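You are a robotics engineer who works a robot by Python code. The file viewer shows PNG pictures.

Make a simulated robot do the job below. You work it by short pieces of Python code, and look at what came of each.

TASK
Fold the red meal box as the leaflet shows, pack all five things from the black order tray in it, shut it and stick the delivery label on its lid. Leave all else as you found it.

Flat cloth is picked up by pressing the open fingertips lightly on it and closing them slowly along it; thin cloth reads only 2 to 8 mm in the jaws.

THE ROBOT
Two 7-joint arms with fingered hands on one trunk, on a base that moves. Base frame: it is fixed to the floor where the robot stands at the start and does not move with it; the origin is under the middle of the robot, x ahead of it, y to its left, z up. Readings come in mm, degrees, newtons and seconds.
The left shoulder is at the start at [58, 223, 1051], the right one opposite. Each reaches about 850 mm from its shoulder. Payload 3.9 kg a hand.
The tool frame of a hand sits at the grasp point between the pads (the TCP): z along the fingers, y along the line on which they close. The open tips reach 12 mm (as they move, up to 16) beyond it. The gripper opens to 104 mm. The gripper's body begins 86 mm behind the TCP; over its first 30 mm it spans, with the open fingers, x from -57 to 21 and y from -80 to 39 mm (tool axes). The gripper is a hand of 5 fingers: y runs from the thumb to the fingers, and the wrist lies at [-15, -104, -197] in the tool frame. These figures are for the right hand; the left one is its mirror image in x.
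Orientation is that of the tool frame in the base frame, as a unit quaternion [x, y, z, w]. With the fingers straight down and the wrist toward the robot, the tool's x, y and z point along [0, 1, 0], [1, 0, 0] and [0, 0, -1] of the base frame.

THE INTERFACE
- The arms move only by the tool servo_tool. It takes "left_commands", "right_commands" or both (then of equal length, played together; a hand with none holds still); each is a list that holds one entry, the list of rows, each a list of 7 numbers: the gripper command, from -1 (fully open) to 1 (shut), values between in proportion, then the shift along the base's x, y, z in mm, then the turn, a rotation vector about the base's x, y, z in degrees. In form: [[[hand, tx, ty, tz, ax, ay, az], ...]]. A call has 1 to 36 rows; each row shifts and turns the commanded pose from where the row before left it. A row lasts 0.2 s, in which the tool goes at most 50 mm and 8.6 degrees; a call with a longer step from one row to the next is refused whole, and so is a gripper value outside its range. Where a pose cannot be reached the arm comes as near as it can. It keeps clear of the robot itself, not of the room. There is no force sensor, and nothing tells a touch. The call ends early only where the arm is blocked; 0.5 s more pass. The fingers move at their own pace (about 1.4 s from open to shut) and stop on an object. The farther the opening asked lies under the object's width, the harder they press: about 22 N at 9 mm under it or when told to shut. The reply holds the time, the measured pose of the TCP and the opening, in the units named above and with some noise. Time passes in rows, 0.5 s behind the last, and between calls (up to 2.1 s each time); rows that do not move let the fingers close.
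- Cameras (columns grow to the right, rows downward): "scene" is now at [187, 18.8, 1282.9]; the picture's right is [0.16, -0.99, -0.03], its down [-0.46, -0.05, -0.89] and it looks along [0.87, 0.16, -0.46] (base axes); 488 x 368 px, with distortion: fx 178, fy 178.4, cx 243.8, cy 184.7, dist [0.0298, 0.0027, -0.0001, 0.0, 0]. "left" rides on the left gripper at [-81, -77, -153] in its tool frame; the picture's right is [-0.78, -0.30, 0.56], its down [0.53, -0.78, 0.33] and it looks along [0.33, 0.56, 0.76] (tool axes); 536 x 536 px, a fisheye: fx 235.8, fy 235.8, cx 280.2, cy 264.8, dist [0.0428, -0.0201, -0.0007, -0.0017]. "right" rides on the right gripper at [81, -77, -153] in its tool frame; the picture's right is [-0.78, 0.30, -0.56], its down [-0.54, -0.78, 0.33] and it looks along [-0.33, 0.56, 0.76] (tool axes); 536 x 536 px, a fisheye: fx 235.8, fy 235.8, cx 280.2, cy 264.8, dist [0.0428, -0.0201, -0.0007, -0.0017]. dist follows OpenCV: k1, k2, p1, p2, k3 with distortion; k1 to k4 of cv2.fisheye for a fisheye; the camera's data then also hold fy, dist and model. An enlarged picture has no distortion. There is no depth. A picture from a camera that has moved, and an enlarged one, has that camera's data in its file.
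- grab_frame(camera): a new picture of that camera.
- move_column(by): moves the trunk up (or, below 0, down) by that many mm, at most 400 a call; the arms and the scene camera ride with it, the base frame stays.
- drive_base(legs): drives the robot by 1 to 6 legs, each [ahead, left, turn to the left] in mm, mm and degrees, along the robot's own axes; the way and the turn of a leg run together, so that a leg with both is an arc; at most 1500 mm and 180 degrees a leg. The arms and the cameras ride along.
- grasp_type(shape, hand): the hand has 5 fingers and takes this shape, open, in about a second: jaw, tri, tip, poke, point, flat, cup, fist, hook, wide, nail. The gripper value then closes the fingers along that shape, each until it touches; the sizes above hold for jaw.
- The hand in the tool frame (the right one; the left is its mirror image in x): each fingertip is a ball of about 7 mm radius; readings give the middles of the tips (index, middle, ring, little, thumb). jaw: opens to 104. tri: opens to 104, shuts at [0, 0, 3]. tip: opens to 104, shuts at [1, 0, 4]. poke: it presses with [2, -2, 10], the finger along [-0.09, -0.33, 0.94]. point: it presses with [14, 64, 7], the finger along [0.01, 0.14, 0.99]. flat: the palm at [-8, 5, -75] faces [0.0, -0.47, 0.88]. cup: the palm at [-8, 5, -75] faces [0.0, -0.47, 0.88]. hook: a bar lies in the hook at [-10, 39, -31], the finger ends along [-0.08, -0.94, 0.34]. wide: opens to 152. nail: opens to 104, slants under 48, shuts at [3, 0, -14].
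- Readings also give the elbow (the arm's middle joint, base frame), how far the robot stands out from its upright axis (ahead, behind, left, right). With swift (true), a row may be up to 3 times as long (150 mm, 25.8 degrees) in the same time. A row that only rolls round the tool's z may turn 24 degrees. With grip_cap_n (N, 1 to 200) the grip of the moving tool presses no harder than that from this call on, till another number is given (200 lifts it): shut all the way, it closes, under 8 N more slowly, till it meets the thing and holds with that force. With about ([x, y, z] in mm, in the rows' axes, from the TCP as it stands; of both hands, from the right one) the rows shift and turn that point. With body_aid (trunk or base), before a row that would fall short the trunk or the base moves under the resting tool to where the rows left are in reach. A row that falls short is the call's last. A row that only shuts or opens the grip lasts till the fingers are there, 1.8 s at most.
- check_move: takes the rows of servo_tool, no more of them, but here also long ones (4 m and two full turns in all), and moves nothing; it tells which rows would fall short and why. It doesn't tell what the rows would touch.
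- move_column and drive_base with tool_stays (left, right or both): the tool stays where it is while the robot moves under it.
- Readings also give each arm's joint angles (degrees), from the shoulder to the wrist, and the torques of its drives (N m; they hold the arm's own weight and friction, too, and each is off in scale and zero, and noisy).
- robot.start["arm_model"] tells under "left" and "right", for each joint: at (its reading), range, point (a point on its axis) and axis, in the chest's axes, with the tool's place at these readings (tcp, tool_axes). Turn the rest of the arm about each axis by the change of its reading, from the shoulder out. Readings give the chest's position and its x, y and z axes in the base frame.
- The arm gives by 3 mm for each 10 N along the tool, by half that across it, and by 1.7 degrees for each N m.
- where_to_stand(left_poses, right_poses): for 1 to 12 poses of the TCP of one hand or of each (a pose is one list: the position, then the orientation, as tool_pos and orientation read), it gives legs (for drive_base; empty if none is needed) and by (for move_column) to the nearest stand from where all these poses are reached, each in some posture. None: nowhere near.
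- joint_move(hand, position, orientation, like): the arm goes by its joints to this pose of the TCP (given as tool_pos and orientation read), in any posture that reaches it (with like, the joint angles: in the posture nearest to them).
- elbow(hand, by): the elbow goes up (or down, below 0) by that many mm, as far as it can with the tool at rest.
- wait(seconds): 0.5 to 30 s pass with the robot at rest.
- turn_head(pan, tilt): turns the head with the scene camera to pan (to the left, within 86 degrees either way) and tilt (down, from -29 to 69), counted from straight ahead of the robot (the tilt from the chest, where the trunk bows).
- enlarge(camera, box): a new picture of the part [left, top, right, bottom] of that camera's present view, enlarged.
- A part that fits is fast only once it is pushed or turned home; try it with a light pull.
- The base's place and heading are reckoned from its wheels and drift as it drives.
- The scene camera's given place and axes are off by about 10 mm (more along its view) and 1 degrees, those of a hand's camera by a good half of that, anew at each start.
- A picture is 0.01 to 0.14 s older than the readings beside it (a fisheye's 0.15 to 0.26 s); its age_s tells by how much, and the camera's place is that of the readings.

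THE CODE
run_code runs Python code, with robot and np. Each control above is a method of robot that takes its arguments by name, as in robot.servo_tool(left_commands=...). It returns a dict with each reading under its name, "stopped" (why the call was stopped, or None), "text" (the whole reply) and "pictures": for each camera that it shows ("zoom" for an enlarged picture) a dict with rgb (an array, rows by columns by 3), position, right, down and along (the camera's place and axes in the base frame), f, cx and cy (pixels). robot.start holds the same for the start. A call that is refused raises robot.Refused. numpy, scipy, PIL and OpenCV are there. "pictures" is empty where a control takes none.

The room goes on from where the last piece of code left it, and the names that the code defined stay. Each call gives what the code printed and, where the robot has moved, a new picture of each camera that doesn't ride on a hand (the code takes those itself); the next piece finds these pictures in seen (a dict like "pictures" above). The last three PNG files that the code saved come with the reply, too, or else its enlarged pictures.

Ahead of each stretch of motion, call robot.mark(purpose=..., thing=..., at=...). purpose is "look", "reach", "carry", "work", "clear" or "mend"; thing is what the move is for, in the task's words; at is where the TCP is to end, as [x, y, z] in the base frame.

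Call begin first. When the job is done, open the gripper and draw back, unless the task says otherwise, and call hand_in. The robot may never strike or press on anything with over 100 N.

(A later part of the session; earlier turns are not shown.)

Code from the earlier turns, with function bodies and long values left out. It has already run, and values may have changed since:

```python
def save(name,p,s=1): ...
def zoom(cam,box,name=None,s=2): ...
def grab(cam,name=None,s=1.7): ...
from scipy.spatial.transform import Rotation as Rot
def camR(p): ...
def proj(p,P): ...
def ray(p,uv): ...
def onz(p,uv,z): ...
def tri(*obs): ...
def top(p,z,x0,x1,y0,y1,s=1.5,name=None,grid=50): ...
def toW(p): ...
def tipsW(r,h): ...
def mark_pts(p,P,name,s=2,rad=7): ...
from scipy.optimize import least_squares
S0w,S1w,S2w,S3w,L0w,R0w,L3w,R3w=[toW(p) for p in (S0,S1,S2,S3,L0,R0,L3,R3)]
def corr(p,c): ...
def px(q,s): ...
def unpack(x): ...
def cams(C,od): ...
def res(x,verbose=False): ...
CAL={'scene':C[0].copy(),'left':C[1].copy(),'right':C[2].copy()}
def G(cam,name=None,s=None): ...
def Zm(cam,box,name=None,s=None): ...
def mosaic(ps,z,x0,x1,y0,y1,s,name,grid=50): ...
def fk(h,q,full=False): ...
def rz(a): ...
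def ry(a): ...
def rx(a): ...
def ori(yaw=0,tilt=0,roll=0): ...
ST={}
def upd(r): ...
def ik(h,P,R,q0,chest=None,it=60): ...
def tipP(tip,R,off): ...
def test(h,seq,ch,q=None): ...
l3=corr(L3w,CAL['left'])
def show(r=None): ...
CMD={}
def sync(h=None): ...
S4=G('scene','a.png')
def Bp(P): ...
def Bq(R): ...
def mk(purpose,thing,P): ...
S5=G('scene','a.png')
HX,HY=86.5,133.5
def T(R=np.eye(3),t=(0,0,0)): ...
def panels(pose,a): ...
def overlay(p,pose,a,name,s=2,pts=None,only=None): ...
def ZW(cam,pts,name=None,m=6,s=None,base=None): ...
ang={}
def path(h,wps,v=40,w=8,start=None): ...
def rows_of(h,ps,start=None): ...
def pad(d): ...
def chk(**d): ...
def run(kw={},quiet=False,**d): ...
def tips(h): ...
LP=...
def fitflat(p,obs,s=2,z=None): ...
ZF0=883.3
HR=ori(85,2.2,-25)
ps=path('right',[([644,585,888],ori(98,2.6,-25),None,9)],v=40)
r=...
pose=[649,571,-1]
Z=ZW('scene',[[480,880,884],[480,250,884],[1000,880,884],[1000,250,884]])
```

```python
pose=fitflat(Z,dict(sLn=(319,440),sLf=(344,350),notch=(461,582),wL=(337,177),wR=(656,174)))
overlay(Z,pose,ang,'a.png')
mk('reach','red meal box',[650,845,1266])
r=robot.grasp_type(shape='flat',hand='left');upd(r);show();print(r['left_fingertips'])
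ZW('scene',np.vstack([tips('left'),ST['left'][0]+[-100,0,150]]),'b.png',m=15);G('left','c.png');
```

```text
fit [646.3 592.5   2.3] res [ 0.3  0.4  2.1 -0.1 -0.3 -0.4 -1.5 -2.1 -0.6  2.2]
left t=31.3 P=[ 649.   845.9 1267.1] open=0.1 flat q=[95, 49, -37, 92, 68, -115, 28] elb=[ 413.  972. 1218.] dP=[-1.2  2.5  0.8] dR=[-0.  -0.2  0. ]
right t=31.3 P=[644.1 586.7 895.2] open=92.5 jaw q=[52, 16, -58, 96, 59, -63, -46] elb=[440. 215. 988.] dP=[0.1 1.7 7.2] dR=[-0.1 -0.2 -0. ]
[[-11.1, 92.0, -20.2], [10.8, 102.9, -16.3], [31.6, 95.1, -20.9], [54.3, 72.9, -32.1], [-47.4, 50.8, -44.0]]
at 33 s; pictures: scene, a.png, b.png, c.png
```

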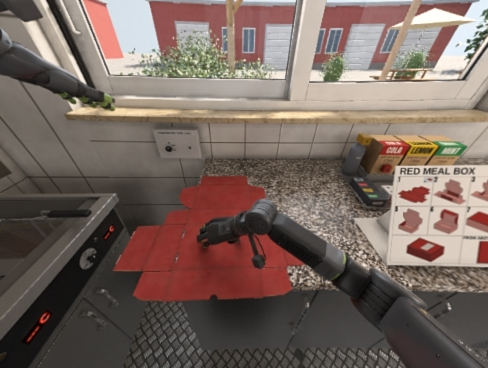

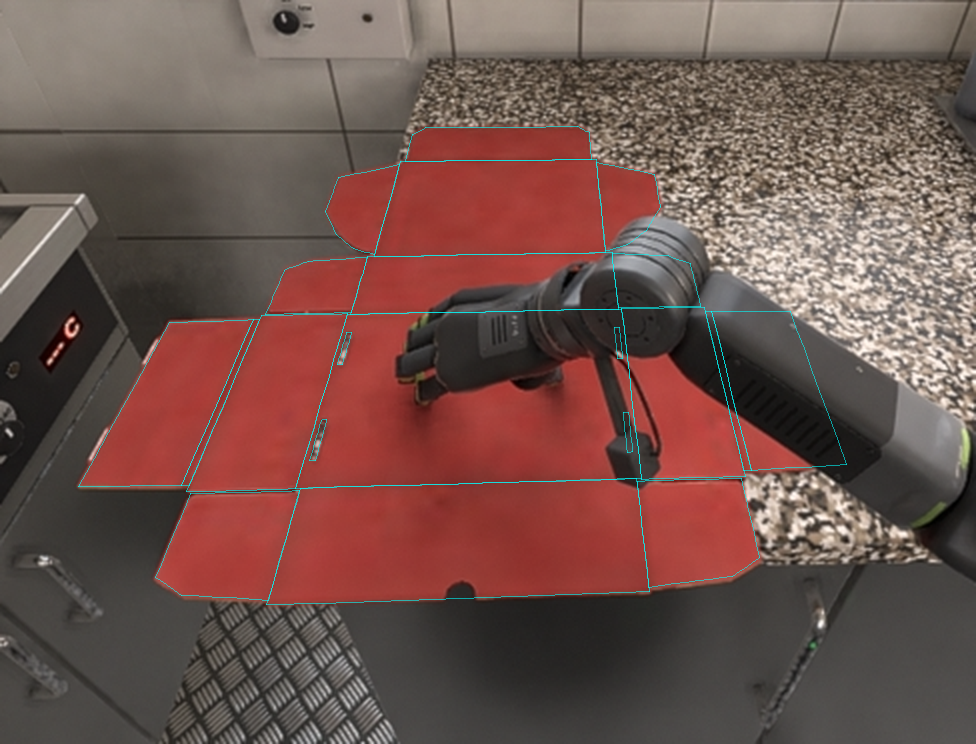

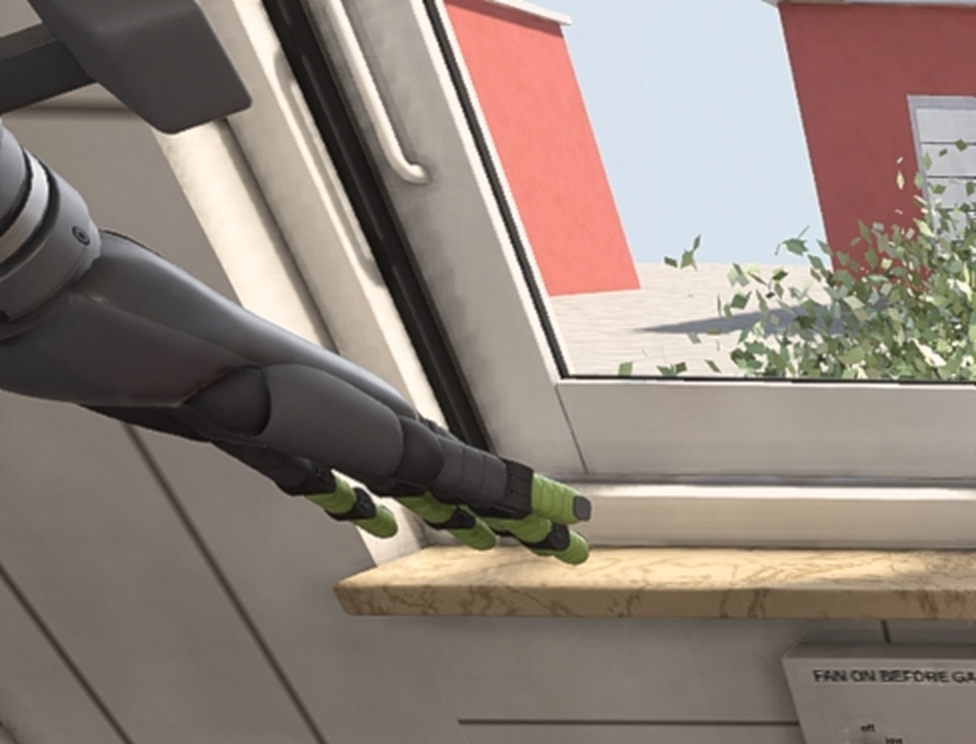

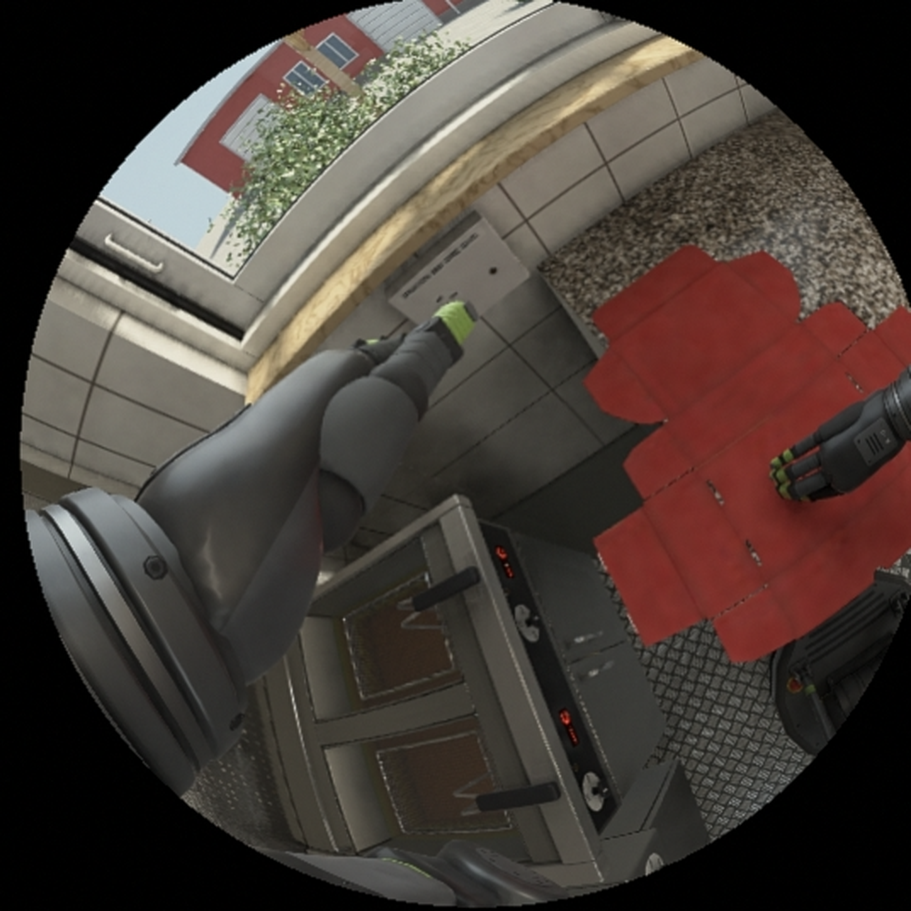

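```python
Dd=np.array([0,.88,.47]);Dd/=np.linalg.norm(Dd);Nn=np.array([0,-Dd[2],Dd[1]])
def hp(x,s,n): return np.array([x,0,0])+s*Dd+n*Nn
MCP=[hp(-8,-8,-72),hp(11,-4,-74),hp(29,-10,-74),hp(45,-20,-72)]
def handcaps(h,shape,tp):
    sg=1 if h=='left' else -1;M=np.array([sg,1,1]);tp=np.array(tp,float)*M;C=[]
    nm=['idx','mid','ring','lit']
    for i in range(4):
        if shape=='flat': C.append((nm[i],tp[i],MCP[i],7,10))
        else:
            L=[80,87,83,72][i];d=np.linalg.norm(tp[i]-MCP[i]);b=np.sqrt(max(0,(L*0.47)**2-(d/2)**2))+3
            u=(tp[i]-MCP[i])/d;nb=np.array([0,u[2],-u[1]]);mid=(tp[i]+MCP[i])/2+b*nb
            C+=[(nm[i],tp[i],mid,7,9),(nm[i],mid,MCP[i],9,10)]
    tb=hp(-22,-75,-70) if shape=='flat' else np.array([-3,-45,-75.])
    C.append(('thumb',tp[4],tb,8,17))
    for x in(-8,10,28,44): C.append(('palm',hp(x,-15,-78),hp(15+(x-15)*.6,-95,-80),14,18))
    C.append(('wrist',np.array([15,-55,-130.]),np.array([15,-104,-197.]),34,48))
    C.append(('cam',np.array([-81,-77,-153.]),np.array([-90,-88,-172.]),24,24))
    C.append(('cam',np.array([-81,-85,-165.]),np.array([0,-75,-160.]),9,9))
    pts=[];rad=[];names=[]
    for n,a,b,r0,r1 in C:
        k=max(2,int(np.linalg.norm(b-a)/4))
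        for t in np.linspace(0,1,k): pts.append((a+(b-a)*t)*M);rad.append(r0+(r1-r0)*t);names.append(n)
    return np.array(pts),np.array(rad),np.array(names)
def pdist(poly,X):
    n=np.cross(poly[1]-poly[0],poly[2]-poly[0]);n/=np.linalg.norm(n);dn=(X-poly[0])@n;ins=np.ones(len(X),bool);de=np.full(len(X),1e9)
    for i in range(len(poly)):
        a,b=poly[i],poly[(i+1)%len(poly)];e=b-a
        ins&=np.cross(e,X-a)@n>=0;t=np.clip((X-a)@e/(e@e),0,1);de=np.minimum(de,np.linalg.norm(X-a-t[:,None]*e,axis=1))
    return np.where(ins,np.abs(dn),de)
def counter_d(X):
    d=np.stack([505-X[:,0],X[:,1]-(725+(X[:,0]-500)*0.022),X[:,2]-881,850-X[:,2]],1)
    return np.linalg.norm(np.maximum(d,0),axis=1)+np.minimum(d.max(1),0)
def contacts(H,P,R,pose,a,thr=6,skip=()):
    X=P+H[0]@R.T;o=[]
    D={n:pdist(pl,X)-H[1]-1 for n,pl in panels(pose,a).items() if not n.startswith('sl') and n not in skip}
    D['counter']=counter_d(X)-H[1]
    for n,d in D.items():
        for f in set(H[2][d<thr]): o.append((n,str(f),round(float(d[H[2]==f].min()),1)))
    return sorted(o,key=lambda t:t[2])
def simulate(H,ps,pose,a,key,parts,start,sub=6,thr=5,every=1,sgn=1):
    a=dict(a);P0,R0_=start
    for j,(P,R,g) in enumerate(ps):
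        rv=Rot.from_matrix(R@R0_.T).as_rotvec()
        for t in np.arange(1,sub+1)/sub:
            X=P0+(P-P0)*t+H[0]@(Rot.from_rotvec(rv*t).as_matrix()@R0_).T
            for k in range(25):
                pl=panels(pose,a)
                if min((pdist(pl[n],X)-H[1]-1).min() for n in parts)>=0:break
                a[key]=a.get(key,0)+0.7*sgn
        P0,R0_=P,R
        if j%every==0 or j==len(ps)-1: print(j,np.round(P),key,round(a.get(key,0)),contacts(H,P,R,pose,a,thr))
    return a
def bx(p,pose_=None):
    q=pose_ or pose;return rz(q[2])@np.array(p,float)+[q[0],q[1],ZF0]
def bo(yaw=0,tilt=0,roll=0): return ori(yaw+pose[2],tilt,roll)
FT=np.array(r['left_fingertips']);HL=handcaps('left','flat',FT);MID=FT[1];IDX=FT[0]
def lidwp(a,rr,by,yaw,tilt=0,roll=0,off=12):
    c,s=np.cos(np.radians(a)),np.sin(np.radians(a));R=bo(yaw,tilt,roll)
    return (tipP(bx([HX+rr*c+off*s,by,rr*s-off*c]),R,MID),R)
wps=[lidwp(0,135,215,-45,0,-20,48),lidwp(0,165,160,-45,0,-20,48),lidwp(8,165,158,-48,0,-20,35),lidwp(20,165,152,-55,0,-20,30),lidwp(35,168,146,-63,0,-15,30),lidwp(50,168,142,-72,0,-10,30),lidwp(65,168,140,-80,0,-5,30),lidwp(80,168,140,-88,0,0,30),lidwp(95,168,140,-92,0,0,30),lidwp(110,168,140,-95,0,0,30),lidwp(122,168,140,-95,0,0,30)]
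ps=path('left',wps[1:],start=wps[0]);simulate(HL,ps,pose,ang,'B',['wL','lid','B'],wps[0])
test('left',[(str(i),w[0],w[1]) for i,w in enumerate(wps)],ST['chest'],[59,24,-17,40,57,-74,-56])
```

```text
0 [789. 847. 824.] B 0 [('eBL', 'thumb', -0.4)]
1 [805. 821. 824.] B 1 [('wL', 'thumb', 0.4)]
2 [812. 823. 860.] B 24 [('wL', 'thumb', 0.8)]
3 [814. 825. 880.] B 36 [('wL', 'thumb', 0.9)]
4 [817. 827. 900.] B 44 [('wL', 'thumb', 0.1)]
5 [818. 829. 921.] B 53 [('wL', 'thumb', 0.9)]
6 [819. 831. 942.] B 60 [('wL', 'thumb', 1.0)]
7 [814. 833. 960.] B 66 [('wL', 'thumb', 0.6)]
8 [810. 835. 979.] B 71 [('wL', 'thumb', 2.0)]
9 [801. 836. 993.] B 77 [('wL', 'thumb', 1.8)]
10 [ 792.  838. 1008.] B 82 [('wL', 'thumb', 0.6)]
11 [ 780.  839. 1017.] B 88 [('wL', 'thumb', 1.8)]
12 [ 767.  840. 1027.] B 94 [('wL', 'thumb', 2.2)]
13 [ 731.  839. 1037.] B 104 [('wL', 'thumb', 0.1)]
14 [ 692.  838. 1035.] B 116 [('wL', 'thumb', 1.4)]
15 [ 658.  837. 1025.] B 125 [('wL', 'thumb', 1.8)]
0          [ 69.  26. -13.  10.  64. -79. -68.] 10.4 2.5 elb [ 470.  872. 1090.] wr [ 734.  997. 1010.] 631
1          [ 68.  21. -18.  14.  67. -75. -61.] 15.5 3.6 elb [ 478.  847. 1081.] wr [ 758.  940. 1010.] 630
2          [ 70.  22. -19.  16.  66. -83. -60.] 32.0 1.8 elb [ 481.  850. 1094.] wr [ 767.  940. 1049.] 629
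3          [ 74.  22. -19.  16.  64. -90. -63.] 43.8 2.8 elb [ 487.  851. 1116.] wr [ 775.  942. 1091.] 629
4          [ 79.  22. -20.  16.  61. -95. -69.] 41.3 2.9 elb [ 492.  850. 1139.] wr [ 782.  940. 1138.] 629
5          [  83.   22.  -20.   16.   59. -100.  -77.] 33.6 2.5 elb [ 494.  850. 1159.] wr [ 783.  940. 1176.] 629
6          [  85.   22.  -20.   16.   59. -103.  -85.] 16.6 1.3 elb [ 495.  851. 1174.] wr [ 783.  942. 1205.] 629
7          [  83.   24.  -19.   25.   62. -109.  -89.] 0.2 0.0 elb [ 490.  862. 1161.] wr [ 774.  945. 1225.] 624
8          [  74.   30.  -20.   45.   72. -115.  -81.] 0.0 0.0 elb [ 469.  891. 1121.] wr [ 746.  944. 1234.] 597
9          [  68.   37.  -24.   60.   84. -115.  -74.] 0.1 0.0 elb [ 441.  924. 1098.] wr [ 712.  942. 1232.] 565
10         [  60.   41.  -20.   73.   88. -115.  -68.] 0.0 0.0 elb [ 414.  943. 1073.] wr [ 678.  940. 1223.] 532
at 33 s; pictures: none, as the robot has not moved
```

```python
s3=corr(S3w,CAL['scene']);r3=corr(R3w,CAL['right'])
for z in(150,250,350): print(z,onz(s3,px((478,686),2),z),onz(r3,px((185,650),1.7),z),onz(l3,px((800,615),1.7),z))
print('toe',onz(s3,px((478,605),2),0),onz(s3,px((700,603),2),0))
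print('handle',tri((s3,px((549,512),2)),(S4,px((537,573),2)),(S5,px((617,612),2))),tri((s3,px((533,571),2)),(S4,px((527,628),2)),(S5,px((588,660),2))))
def fwp(a,rr,by,yaw,tilt=0,roll=0,off=9):
    c,s=np.cos(np.radians(a)),np.sin(np.radians(a));R=bo(yaw,tilt,roll)
    return (tipP(bx([-HX-rr*c-off*s,by,rr*s-off*c]),R,MID),R)
wps=[fwp(0,115,125,-50,0,0,32),fwp(0,78,80,-50,0,0,32),fwp(12,72,75,-48,0,0,22),fwp(30,62,70,-42,0,0,15),fwp(50,60,65,-38,0,0,12),fwp(70,60,62,-35,0,0,10),fwp(90,60,62,-32,0,0,10),fwp(105,60,62,-30,0,0,9),fwp(120,60,62,-30,0,0,9)]
ps=path('left',wps[1:],start=wps[0]);simulate(HL,ps,pose,ang,'F',['F','eFL'],wps[0])
test('left',[(str(i),w[0],w[1]) for i,w in enumerate(wps)],ST['chest'],[1,38,23,118,76,-101,-45])
```

```text
150 [380.4 401.5 150. ] [325.6 352.5 150. ] [357.1 500.3 150. ]
250 [372.5 400.7 250. ] [342.8 348.9 250. ] [371.3 513.4 250. ]
350 [364.6 400.  350. ] [360.  345.2 350. ] [385.6 526.6 350. ]
toe [567.7 407.2   0. ] [ 584.7 -258.4    0. ]
handle (array([507.2, 303.1, 770.7]), [0.7, 0.6, 0.4]) (array([519.2, 296.6, 492. ]), [3.1, 0.6, 2.5])
0 [382. 757. 835.] F 0 []
1 [402. 735. 835.] F 6 [('eFL', 'lit', 0.3)]
2 [402. 727. 860.] F 22 [('eFL', 'lit', 0.2), ('F', 'lit', 2.8)]
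3 [410. 714. 885.] F 40 [('F', 'lit', 0.1), ('eFL', 'lit', 0.2)]
4 [420. 703. 905.] F 57 [('F', 'lit', 0.5), ('F', 'ring', 3.5)]
5 [435. 696. 920.] F 75 [('F', 'ring', 0.5), ('F', 'lit', 2.6)]
6 [453. 692. 927.] F 92 [('F', 'ring', 0.3), ('F', 'mid', 4.5)]
7 [468. 690. 927.] F 106 [('F', 'ring', 0.3), ('F', 'mid', 2.5)]
8 [484. 690. 923.] F 120 [('F', 'ring', 0.6), ('F', 'mid', 1.4)]
0          [-33.  14.  32. 144.  60. -91. -47.] 0.0 0.0 elb [ 26. 824. 918.] wr [ 304.  866. 1032.] 234
1          [-23.  14.  18. 144.  49. -93. -38.] 0.0 0.0 elb [ 73. 821. 894.] wr [ 342.  822. 1032.] 236
2          [-20.  14.  18. 144.  49. -98. -32.] 19.2 3.8 elb [ 89. 821. 888.] wr [ 350.  820. 1042.] 234
3          [ -16.   13.   14.  144.   43. -103.  -23.] 40.0 8.3 elb [113. 811. 878.] wr [ 363.  806. 1050.] 234
4          [ -10.   12.   10.  144.   39. -108.  -16.] 48.3 10.7 elb [146. 804. 870.] wr [ 379.  791. 1064.] 234
5          [  -3.   11.    7.  144.   35. -113.  -10.] 44.3 10.3 elb [184. 799. 866.] wr [ 394.  776. 1084.] 234
6          [   2.   11.    3.  144.   31. -115.   -7.] 35.5 8.3 elb [212. 796. 867.] wr [ 403.  764. 1099.] 234
7          [   5.   10.    1.  144.   28. -115.   -5.] 25.4 5.8 elb [226. 793. 867.] wr [ 407.  755. 1108.] 234
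8          [   6.   10.    1.  144.   28. -113.   -6.] 11.8 2.6 elb [235. 793. 869.] wr [ 410.  754. 1113.] 234
at 33 s; pictures: none, as the robot has not moved
```

```python
wps=[fwp(0,118,120,-55,18,0,24),fwp(0,76,78,-55,18,0,24),fwp(12,72,72,-54,18,0,18),fwp(30,64,62,-50,18,0,15),fwp(50,62,55,-47,18,0,14),fwp(70,60,50,-44,17,0,13),fwp(90,60,48,-42,15,0,13),fwp(105,60,48,-42,12,0,12),fwp(120,60,48,-42,8,0,11)]
ps=path('left',wps[1:],start=wps[0]);simulate(HL,ps,pose,ang,'F',['F','eFL'],wps[0],thr=8)
test('left',[(str(i),w[0],w[1]) for i,w in enumerate(wps)],ST['chest'],[1,38,23,118,76,-101,-45])
JT=np.array([[6.1,58.6,3.0],[-10.7,58.5,3.4],[-27.5,58.4,0.2],[-42.9,56.7,-19.1],[-0.9,-59.3,2.4]]);HRj=handcaps('right','jaw',JT)
HP=bx([8,-35,0]);HP[2]=889.8;HR=bo(88,0.5,-3)
for F_ in(90,120,135): print(F_,contacts(HRj,HP,HR,pose,{'F':F_},15),contacts(HRj,*ST['right'],pose,{'F':F_},15))
pre=(wps[0][0]+[-5,20,90],bo(-50,10,0))
psL=path('left',[pre,wps[0]],v=45)
chk(left=psL+ps)
```

```text
0 [394. 752. 812.] F 0 []
1 [416. 731. 812.] F 0 [('eFL', 'lit', 0.2), ('F', 'ring', 2.3), ('counter', 'lit', 2.7), ('eFL', 'ring', 4.4), ('counter', 'ring', 5.9)]
2 [417. 724. 833.] F 15 [('eFL', 'lit', 0.1), ('F', 'lit', 3.1), ('counter', 'lit', 3.2), ('F', 'ring', 3.4), ('counter', 'ring', 4.3), ('eFL', 'ring', 6.9)]
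3 [424. 710. 855.] F 34 [('F', 'lit', 0.3), ('eFL', 'lit', 2.7), ('F', 'ring', 4.4)]
4 [434. 700. 874.] F 55 [('F', 'lit', 0.2), ('F', 'ring', 2.3)]
5 [448. 692. 890.] F 74 [('F', 'ring', 0.3), ('F', 'lit', 0.8)]
6 [465. 689. 901.] F 92 [('F', 'ring', 0.2), ('F', 'lit', 3.3), ('F', 'mid', 7.5)]
7 [480. 691. 907.] F 108 [('F', 'ring', 0.6), ('F', 'lit', 5.1), ('F', 'mid', 6.9)]
8 [495. 693. 910.] F 122 [('F', 'ring', 0.2), ('F', 'mid', 4.9), ('F', 'lit', 6.3)]
0          [-33.   6.  38. 131.  78. -88. -71.] 0.1 0.0 elb [ 19. 779. 911.] wr [287. 908. 967.] 298
1          [-26.   5.  28. 132.  68. -85. -64.] 0.1 0.0 elb [ 54. 772. 892.] wr [331. 868. 967.] 295
2          [-25.   5.  28. 136.  67. -87. -59.] 0.0 0.0 elb [ 57. 771. 890.] wr [329. 859. 989.] 274
3          [-24.   3.  26. 141.  62. -87. -52.] 0.0 0.0 elb [ 62. 759. 886.] wr [ 327.  839. 1010.] 249
4          [-22.   2.  24. 144.  58. -88. -46.] 3.9 0.7 elb [ 76. 753. 881.] wr [ 332.  824. 1027.] 234
5          [-17.   1.  21. 144.  51. -90. -39.] 15.4 2.8 elb [100. 749. 873.] wr [ 348.  813. 1035.] 234
6          [-11.   2.  17. 144.  46. -94. -33.] 15.9 3.0 elb [133. 753. 865.] wr [ 367.  802. 1052.] 234
7          [ -5.   4.  15. 144.  43. -99. -29.] 5.6 1.1 elb [170. 764. 862.] wr [ 384.  796. 1074.] 234
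8          [   1.    6.   11.  142.   40. -104.  -25.] 0.0 0.0 elb [205. 773. 863.] wr [ 404.  788. 1091.] 242
90 [('floor', 'thumb', -5.4), ('floor', 'idx', -4.3), ('floor', 'mid', -3.8), ('counter', 'thumb', -2.1), ('counter', 'idx', -1.0), ('counter', 'mid', -0.5), ('floor', 'ring', 0.2), ('counter', 'ring', 3.5)] [('floor', 'thumb', -1.2), ('floor', 'idx', 0.9), ('counter', 'thumb', 2.1), ('counter', 'idx', 4.2), ('floor', 'mid', 7.7), ('counter', 'mid', 11.0)]
120 [('floor', 'thumb', -5.4), ('floor', 'idx', -4.3), ('floor', 'mid', -3.8), ('counter', 'thumb', -2.1), ('counter', 'idx', -1.0), ('counter', 'mid', -0.5), ('floor', 'ring', 0.2), ('counter', 'ring', 3.5)] [('F', 'palm', -6.9), ('F', 'idx', -6.0), ('F', 'thumb', -1.8), ('floor', 'thumb', -1.2), ('floor', 'idx', 0.9), ('counter', 'thumb', 2.1), ('counter', 'idx', 4.2), ('floor', 'mid', 7.7), ('counter', 'mid', 11.0), ('F', 'mid', 12.2)]
135 [('floor', 'thumb', -5.4), ('floor', 'idx', -4.3), ('floor', 'mid', -3.8), ('counter', 'thumb', -2.1), ('counter', 'idx', -1.0), ('counter', 'mid', -0.5), ('floor', 'ring', 0.2), ('counter', 'ring', 3.5)] [('F', 'idx', -9.2), ('F', 'thumb', -8.4), ('floor', 'thumb', -1.2), ('floor', 'idx', 0.9), ('F', 'mid', 1.0), ('counter', 'thumb', 2.1), ('counter', 'idx', 4.2), ('floor', 'mid', 7.7), ('F', 'palm', 10.6), ('counter', 'mid', 11.0)]
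left hand would fall short: row 8, 9, 10, 11 (row 8: joint 4 at its end (1 is at the shoulder); short by 22.0 mm and 2.0 degrees; another posture of the arm reaches the last pose; with body_aid the robot looks for a place from which the rows are in reach)
left fingertips at the last pose, as now bent (base frame): [[410.0, 732.0, 945.0], [431.0, 745.0, 947.0], [434.0, 768.0, 949.0], [423.0, 800.0, 958.0], [361.0, 725.0, 966.0]]
at 35 s; pictures: scene
```

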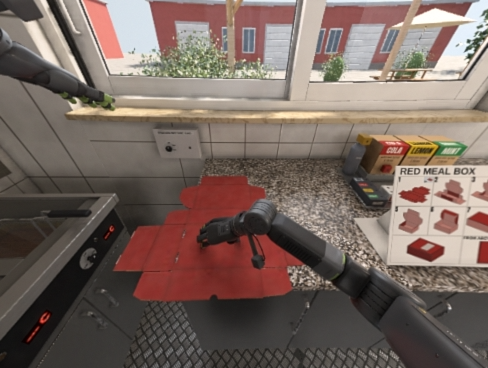

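```python
def fwp(a,rr,by,yaw,tilt=0,roll=0,off=9):
    c,s=np.cos(np.radians(a)),np.sin(np.radians(a));R=bo(yaw,tilt,roll)
    return (tipP(bx([-HX-rr*c-off*s,by,rr*s-off*c]),R,FT[2]),R)
wps=[fwp(0,112,135,-60,18,0,24),fwp(0,69,102,-60,18,0,24),fwp(12,68,98,-61,18,0,16),fwp(30,64,88,-62,18,0,16),fwp(50,62,76,-62,18,0,16),fwp(70,60,70,-62,17,0,16),fwp(90,60,68,-60,15,0,16),fwp(105,60,68,-58,12,0,15),fwp(120,60,68,-56,8,0,14)]
ps=path('left',wps[1:],start=wps[0]);simulate(HL,ps,pose,ang,'F',['F','eFL'],wps[0],thr=8)
test('left',[(str(i),w[0],w[1]) for i,w in enumerate(wps)],ST['chest'],[1,38,23,118,76,-101,-45])
pre=(wps[0][0]+[10,30,70],bo(-60,18,0))
psL=path('left',[([520,850,1060],bo(-45,12,0)),pre,wps[0]],v=45)
chk(left=psL+ps);simulate(HL,psL,pose,ang,'F',['F','eFL'],CMD['left'],thr=25);
```

```text
0 [393. 758. 810.] F 0 []
1 [415. 742. 810.] F 0 [('eFL', 'lit', 2.2), ('counter', 'lit', 5.0), ('F', 'ring', 5.5), ('eFL', 'ring', 6.8)]
2 [416. 740. 833.] F 15 [('eFL', 'lit', 0.4), ('F', 'ring', 5.2), ('F', 'lit', 5.2), ('counter', 'lit', 5.9), ('eFL', 'ring', 7.0)]
3 [423. 731. 852.] F 31 [('eFL', 'lit', 0.8), ('F', 'lit', 1.1), ('F', 'ring', 7.3)]
4 [435. 720. 871.] F 51 [('F', 'lit', 0.2), ('eFL', 'lit', 5.4)]
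5 [452. 715. 886.] F 71 [('F', 'lit', 0.0)]
6 [468. 713. 898.] F 90 [('F', 'lit', 0.1), ('F', 'ring', 7.6)]
7 [482. 713. 905.] F 104 [('F', 'lit', 0.7), ('F', 'ring', 5.5)]
8 [496. 713. 908.] F 116 [('F', 'lit', 0.5), ('F', 'ring', 2.0)]
0          [-32.   9.  37. 129.  80. -90. -73.] 0.1 0.0 elb [ 26. 795. 910.] wr [298. 917. 965.] 308
1          [-24.   9.  29. 129.  73. -88. -67.] 0.0 0.0 elb [ 63. 794. 891.] wr [342. 886. 965.] 310
2          [-23.  10.  29. 132.  74. -90. -63.] 0.0 0.0 elb [ 70. 803. 890.] wr [345. 884. 988.] 295
3          [-20.  12.  28. 134.  74. -92. -58.] 0.0 0.0 elb [ 86. 810. 886.] wr [ 356.  877. 1007.] 284
4          [-17.  13.  26. 136.  73. -93. -52.] 0.0 0.0 elb [106. 815. 881.] wr [ 367.  866. 1027.] 274
5          [-12.  15.  23. 136.  71. -95. -47.] 0.0 0.0 elb [134. 825. 877.] wr [ 385.  859. 1044.] 273
6          [ -7.  16.  20. 137.  68. -96. -41.] 0.0 0.0 elb [161. 832. 876.] wr [ 400.  849. 1062.] 272
7          [ -3.  18.  17. 136.  64. -98. -36.] 0.0 0.0 elb [185. 839. 877.] wr [ 414.  839. 1076.] 273
8          [   2.   19.   13.  135.   59. -101.  -30.] 0.0 0.0 elb [211. 845. 880.] wr [ 430.  827. 1089.] 277
left hand would fall short: row 16 (row 16: joint 3, 5 at its end (1 is at the shoulder); short by 18.0 mm and 0.0 degrees; another posture of the arm reaches the last pose; with body_aid the robot looks for a place from which the rows are in reach)
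left fingertips at the last pose, as now bent (base frame): [[392.0, 735.0, 943.0], [416.0, 742.0, 944.0], [424.0, 764.0, 947.0], [421.0, 798.0, 956.0], [343.0, 740.0, 964.0]]
0 [ 629.  845. 1232.] F 0 []
1 [ 607.  846. 1198.] F 0 []
2 [ 585.  847. 1163.] F 0 []
3 [ 563.  848. 1129.] F 0 []
4 [ 542.  849. 1094.] F 0 []
5 [ 520.  850. 1060.] F 0 []
6 [ 497.  842. 1030.] F 0 []
7 [ 474.  835. 1000.] F 0 []
8 [451. 827. 970.] F 0 []
9 [427. 819. 940.] F 0 []
10 [404. 811. 910.] F 0 []
11 [381. 804. 880.] F 0 []
12 [376. 789. 845.] F 0 [('eFL', 'lit', 21.3), ('eFL', 'ring', 23.9)]
13 [371. 774. 810.] F 0 []
at 37 s; pictures: scene
```

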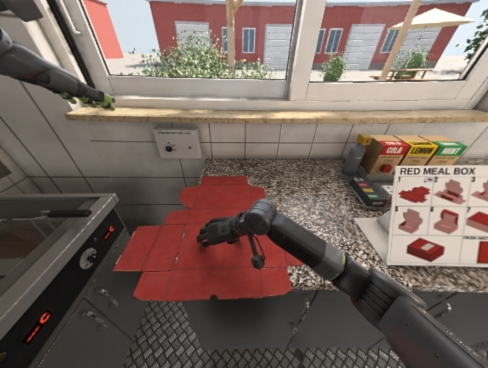

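```python
def jpath(h,q1,n=8):
    q0=np.array(ST['r'][h+'_joint angles']);cp,cR=ST['chest']
    for t in np.linspace(0,1,n):
        p,Ro,pts,_=fk(h,q0+(np.array(q1)-q0)*t,True);print(round(t,2),'tcp',np.round(cR@p+cp),'elb',np.round(cR@pts[3]+cp),'wr',np.round(cR@pts[5]+cp))
pre=(wps[0][0]+[0,15,45],bo(-60,18,0))
q1,e,a_,pts=ik('left',*pre,[-25,25,35,130,85,-98,-62]);print(q1,e,pts[3]);jpath('left',q1)
print(contacts(HL,*pre,pose,ang,40))
psR=path('right',[(ST['right'][0]+[0,-4,8],None),(HP+[0,0,12],HR),(HP,HR,None,3)],v=25)
chk(right=psR)
```

```text
[-31.5  14.1  42.1 133.2  86.7 -92.  -65.3] 0.1357530825039793 [ 29.8 827.2 916.6]
0.0 tcp [ 647.  845. 1268.] elb [ 412.  973. 1217.] wr [ 543.  861. 1466.]
0.14 tcp [ 652.  795. 1185.] elb [ 427.  955. 1144.] wr [ 571.  845. 1387.]
0.29 tcp [ 636.  758. 1106.] elb [ 416.  936. 1065.] wr [ 579.  845. 1304.]
0.43 tcp [ 605.  735. 1035.] elb [376. 916. 990.] wr [ 565.  856. 1219.]
0.57 tcp [563. 729. 974.] elb [310. 896. 929.] wr [ 528.  876. 1139.]
0.71 tcp [510. 737. 922.] elb [223. 874. 893.] wr [ 468.  898. 1071.]
0.86 tcp [446. 758. 881.] elb [126. 851. 888.] wr [ 388.  918. 1025.]
1.0 tcp [371. 789. 855.] elb [ 30. 827. 917.] wr [ 298.  932. 1010.]
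[('eFL', 'lit', 31.2), ('eFL', 'ring', 32.8), ('F', 'ring', 34.0), ('F', 'mid', 40.0)]
every row is in reach
right fingertips at the last pose, as now bent (base frame): [[505.0, 739.0, 887.0], [521.0, 744.0, 886.0], [538.0, 748.0, 891.0], [552.0, 749.0, 911.0], [537.0, 628.0, 888.0]]
at 39 s; pictures: scene
```

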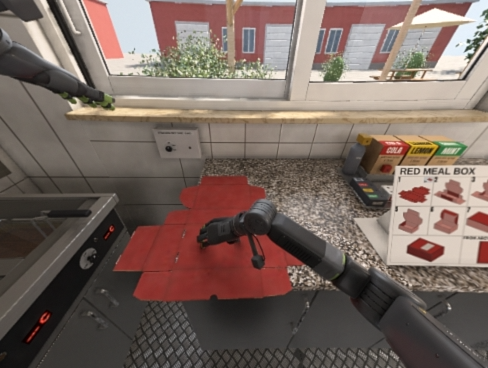

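```python
mk('reach','red meal box',HP)
r=run(right=psR);print(r['right_fingertips'])
pre=(wps[0][0]+[5,35,110],bo(-60,18,0))
q1,e,a_,pts=ik('left',*pre,[-20,25,35,130,85,-98,-62]);print(q1,e,pts[3]);jpath('left',q1)
```

```text
left t=41.1 P=[ 649.4  845.6 1267.2] open=0.1 flat q=[95, 49, -37, 92, 68, -115, 28] elb=[ 413.  972. 1218.] dP=[-0.9  2.1  0.9] dR=[ 0.1 -0.1  0. ]
right t=41.1 P=[657.2 559.2 891.9] open=100.7 jaw q=[57, 12, -54, 81, 72, -76, -40] elb=[ 464.  232. 1011.] dP=[1.5 1.4 2.1] dR=[ 0.3 -0.4  0.2]
[[6.8, 57.5, 1.7], [-10.7, 58.5, 3.4], [-27.5, 58.4, 0.2], [-42.9, 56.7, -19.1], [0.3, -59.1, 2.1]]
[-26.1  20.6  50.9 136.7  95.7 -98.6 -53.5] 0.13109766661565472 [ 61.1 863.6 915.8]
0.0 tcp [ 648.  844. 1269.] elb [ 413.  973. 1217.] wr [ 543.  859. 1466.]
0.14 tcp [ 644.  799. 1197.] elb [ 425.  959. 1149.] wr [ 561.  852. 1398.]
0.29 tcp [ 625.  770. 1130.] elb [ 414.  945. 1075.] wr [ 563.  860. 1325.]
0.43 tcp [ 593.  756. 1071.] elb [ 379.  930. 1005.] wr [ 547.  878. 1252.]
0.57 tcp [ 553.  755. 1018.] elb [320. 915. 947.] wr [ 510.  901. 1183.]
0.71 tcp [503. 767. 974.] elb [242. 899. 909.] wr [ 454.  925. 1124.]
0.86 tcp [443. 786. 940.] elb [153. 882. 898.] wr [ 382.  944. 1086.]
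1.0 tcp [376. 809. 920.] elb [ 61. 864. 916.] wr [ 303.  952. 1075.]
at 41 s; pictures: scene
```

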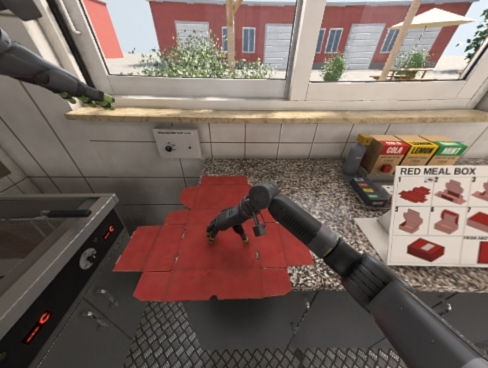

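```python
s1=corr(S1w,CAL['scene'])
print(tri((s1,px((256,347),2)),(l3,px((630,773),1.7))))
print(tri((s1,px((246,392),2)),(l3,px((567,893),1.7))))
L6=G('left','a.png')
for z in (750,850,900): print(onz(L6,px((676,760),1.7),z),onz(l3,px((630,773),1.7),z))
print(tri((L6,px((676,760),1.7)),(l3,px((630,773),1.7))))
print(tri((L6,px((557,795),1.7)),(l3,px((412,797),1.7))))
```

```text
(array([254.7, 853.2, 841.5]), [112.6, 112.6])
(array([  82.9, 1061.5,  684.2]), [11.5, 11.5])
[347.9 939.6 750. ] [340.5 850.9 750. ]
[381.4 914.1 850. ] [373.8 813.6 850. ]
[398.2 901.3 900. ] [390.4 794.9 900. ]
(array([  91.8, 1132.6,   -5.7]), [2.3, 2.3])
(array([ 405. , 1056.9,  923. ]), [3.8, 3.8])
at 41 s; pictures: a.png
```

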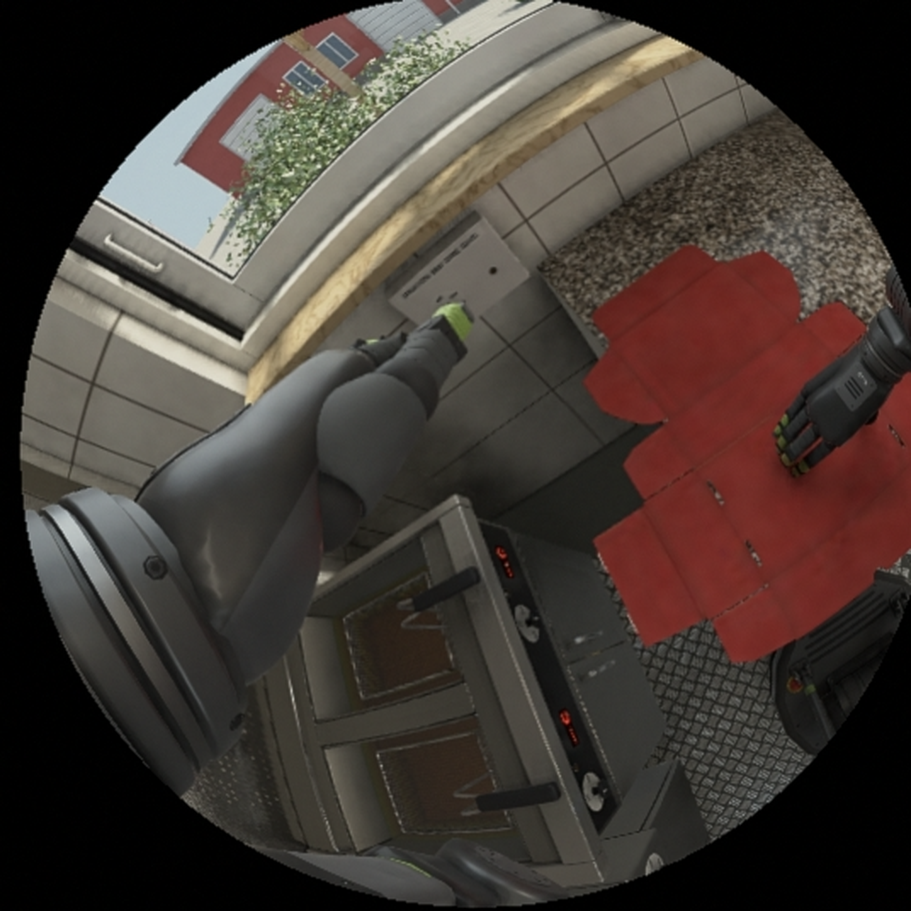

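```python
mk('reach','red meal box',pre[0])
r=robot.joint_move(hand='left',position=Bp(pre[0]),orientation=Bq(pre[1]),like=[float(x) for x in q1]);upd(r);CMD['left']=pre;show()
psL=path('left',[(wps[0][0]+[-3,8,35],),wps[0],wps[1]+(None,2)],v=40)
chk(left=psL+ps)
Z=ZW('scene',[[430,880,884],[430,400,884],[800,880,884],[800,400,884]]);overlay(Z,pose,ang,'a.png')
overlay(G('left'),pose,ang,'b.png',1.8,pts=tips('left'))
```

```text
left t=46.4 P=[375.6 809.9 919.3] open=0.1 flat q=[-34, 26, 49, 137, 98, -89, -55] elb=[ 37. 896. 950.] dP=[-0.5  1.2 -0.7] dR=[-0.1 -0.  -0.2]
right t=46.4 P=[656.4 560.1 893.3] open=91.4 jaw q=[56, 12, -53, 80, 71, -76, -40] elb=[ 461.  236. 1012.] dP=[0.7 2.3 3.5] dR=[ 0.3 -0.2 -0.1]
every row is in reach
left fingertips at the last pose, as now bent (base frame): [[393.0, 733.0, 943.0], [417.0, 741.0, 943.0], [425.0, 763.0, 946.0], [422.0, 796.0, 954.0], [344.0, 739.0, 963.0]]
at 48 s; pictures: scene, a.png, b.png
```

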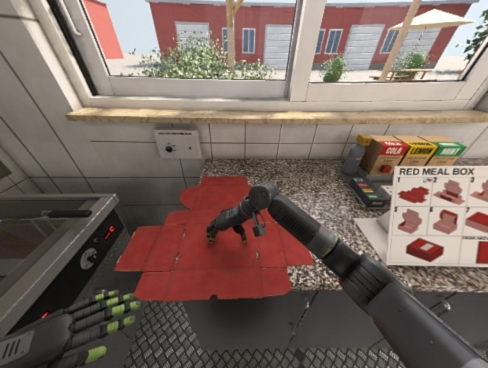

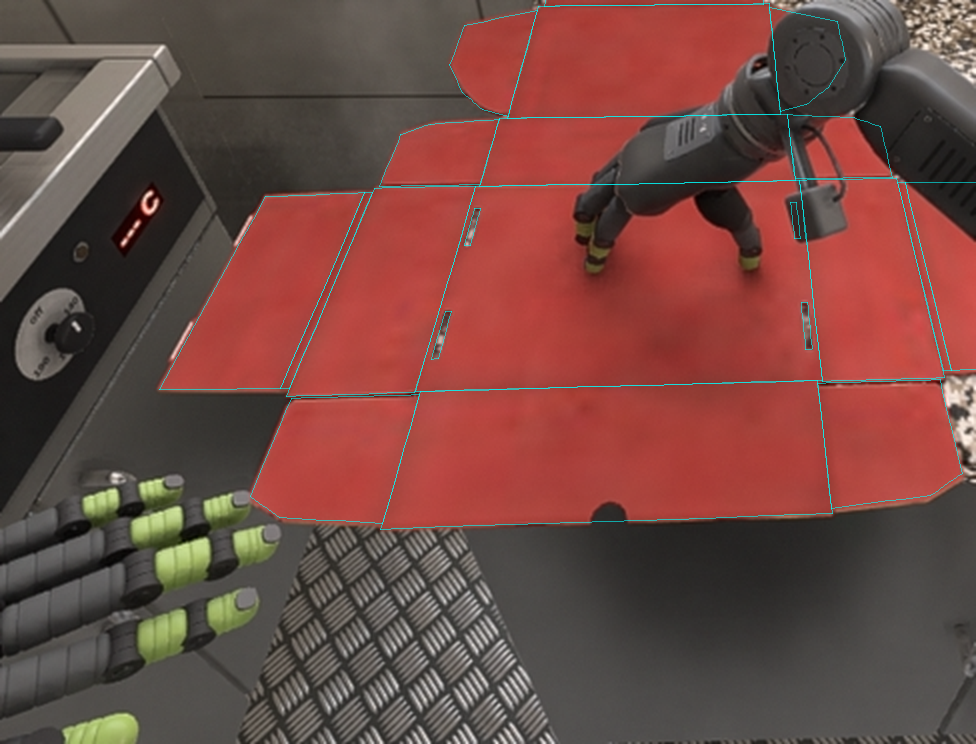

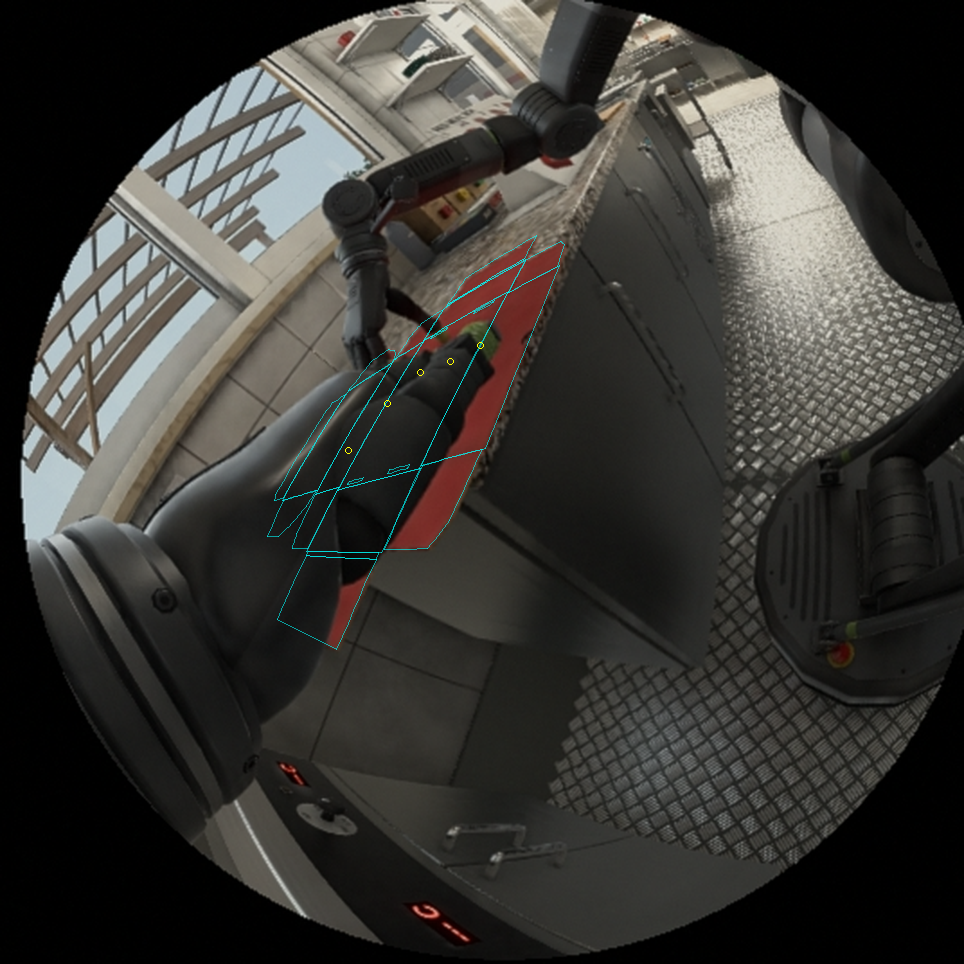

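```python
mk('work','red meal box',wps[6][0])
ps=path('left',[(wps[0][0]+[-3,8,35],),wps[0],wps[1]+(None,2)]+[w+(None,1) for w in wps[2:7]],v=40)
r=run(left=ps);print(r['left_fingertips'],r['right_fingertips'])
ang={'F':90}
BOXV=[[430,900,884],[430,330,884],[800,900,984],[800,330,984]]
Z=ZW('scene',BOXV);overlay(Z,pose,ang,'a.png')
overlay(G('right'),pose,ang,'b.png',1.8)
```

```text
left t=51.0 P=[467.9 714.5 898.9] open=0.1 flat q=[-10, 24, 17, 137, 70, -88, -37] elb=[152. 875. 897.] dP=[-0.5  1.8  0.4] dR=[ 0.2  0.5 -0.1]
right t=51.0 P=[656.7 561.6 895.9] open=90.8 jaw q=[57, 12, -53, 80, 71, -76, -40] elb=[ 465.  239. 1014.] dP=[1.  3.8 6.1] dR=[ 0.4 -0.2 -0.1]
[[-11.7, 97.8, -25.0], [8.9, 106.6, -19.7], [33.0, 98.1, -24.8], [52.7, 72.6, -32.7], [-39.8, 55.8, -46.9]] [[6.8, 57.5, 1.7], [-12.5, 60.8, 3.6], [-27.5, 58.4, 0.2], [-42.9, 56.7, -19.1], [-1.0, -54.8, 2.1]]
at 52 s; pictures: scene, a.png, b.png
```

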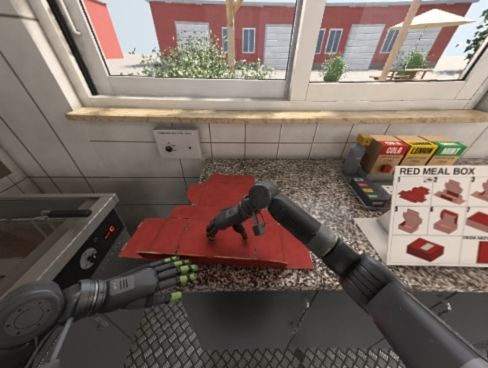

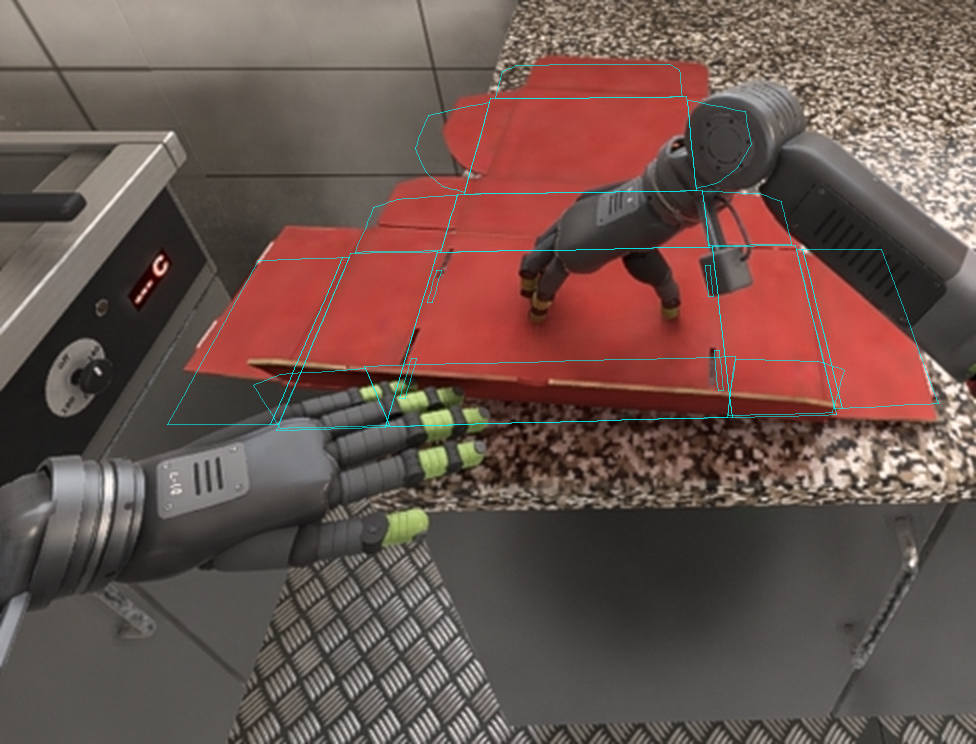

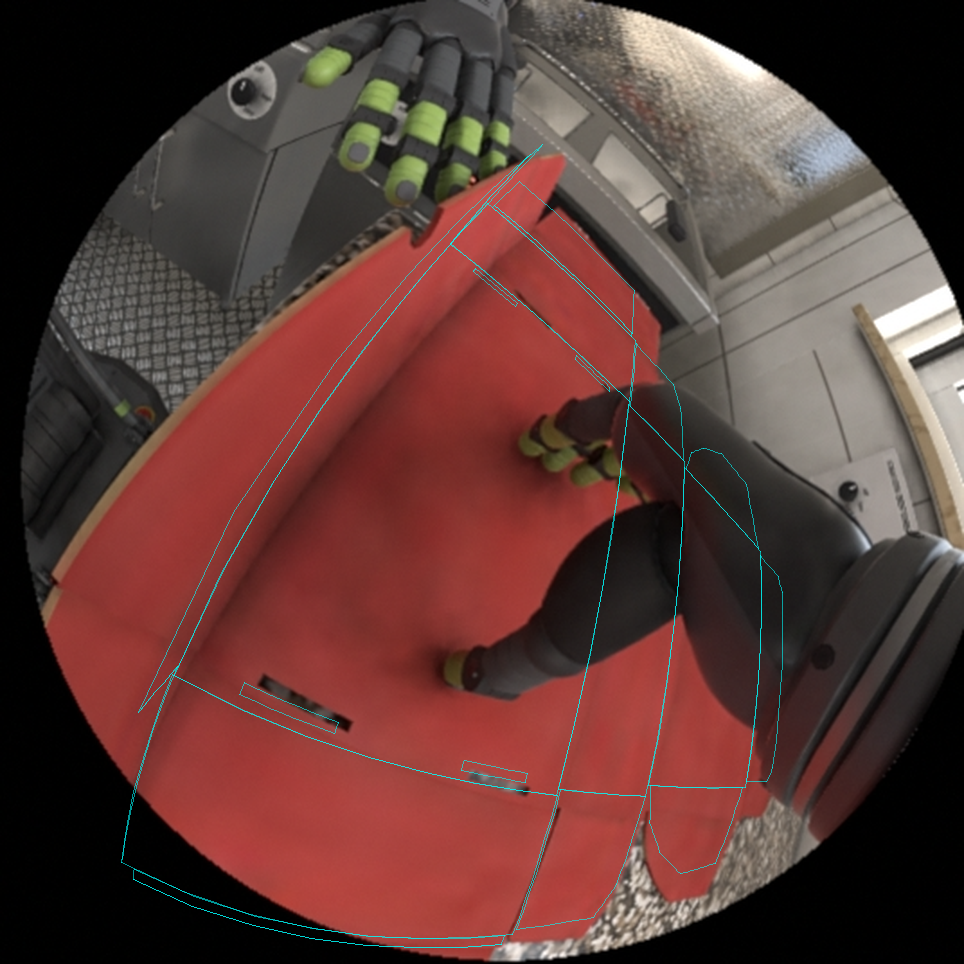

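```python
def ppt(pose,a,panel,xy):
    panels(pose,a);return (panels.fr[panel]@np.array([xy[0],xy[1],0,1]))[:3]
def fit(obs,pose0,a0,keys,free6=False,fixpose=False):
    p0=list(pose0[:3])+([ZF0,0,0] if free6 else [])
    n=0 if fixpose else len(p0)
    def un(x): 
        a=dict(a0);a.update(zip(keys,x[n:]));return (list(pose0) if fixpose else list(x[:n])),a
    def f(x):
        ps_,a=un(x);panels(ps_,a);o=[]
        for p,s,q,pn,xy in obs:
            X=(panels.fr[pn]@np.array([xy[0],xy[1],0,1]))[:3];d=ray(p,px(q,s));o+=list(np.cross(X-p['position'],d))
        return np.array(o)
    s_=least_squares(f,([] if fixpose else p0)+[a0.get(k,0) for k in keys],loss='soft_l1',f_scale=2)
    ps_,a=un(s_.x);print('pose',np.round(ps_,1),{k:round(float(v),1) for k,v in a.items()},'res',np.round(np.linalg.norm(s_.fun.reshape(-1,3),axis=1),1));return ps_,a
Rr=G('right')
obs=[(Rr,1.8,(306,703),'floor',(-46,-126.7)),(Rr,1.8,(498,783),'floor',(46,-126.7)),(Rr,1.8,(53,579),'F',(81,130)),(Rr,1.8,(421,246),'F',(70,0)),(Rr,1.8,(564,156),'eFL',(61,-82)),
(Z,2,(286,226),'IL',(78,-80)),(Z,2,(185,370),'IL',(78,80)),(Z,2,(937,421),'IR',(78,-80)),(Z,2,(249,362),'eFL',(61,-82)),(Z,2,(533,384),'F',(78,0)),(Z,2,(458,96),'wL',(137,70)),(Z,2,(447,259),'floor',(46,126.7))]
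p6,a6=fit(obs,pose,{'F':70},['F','eFL','SL','SR','B'],True)
overlay(Z,p6,a6,'a.png');overlay(Rr,p6,a6,'b.png',1.8)
print(tips('left'),tips('right'),r['right_joint torques'],r['left_joint torques'])
```

```text
pose [659.5 592.5  -3.4 887.    1.6   1.1] {'F': 69.9, 'eFL': -0.6, 'SL': -2.7, 'SR': 2.5, 'B': 0.7} res [0.8 1.  0.5 2.6 1.  0.3 0.7 1.1 0.5 4.6 0.6 1.5]
[[505.3 633.6 947.7]
 [528.  636.2 944.6]
 [543.3 657.1 947.3]
 [545.8 690.2 948.4]
 [457.  657.7 958.5]] [[649.8 619.1 894.7]
 [669.2 622.5 894. ]
 [683.9 620.1 898.2]
 [698.3 618.1 918.3]
 [658.  506.8 893. ]] [10.73, 0.04, 2.52, 1.06, 0.79, -0.85, -0.07] [6.81, 5.07, 3.88, 4.76, 0.82, 2.09, -0.1]
at 54 s; pictures: a.png, b.png
```

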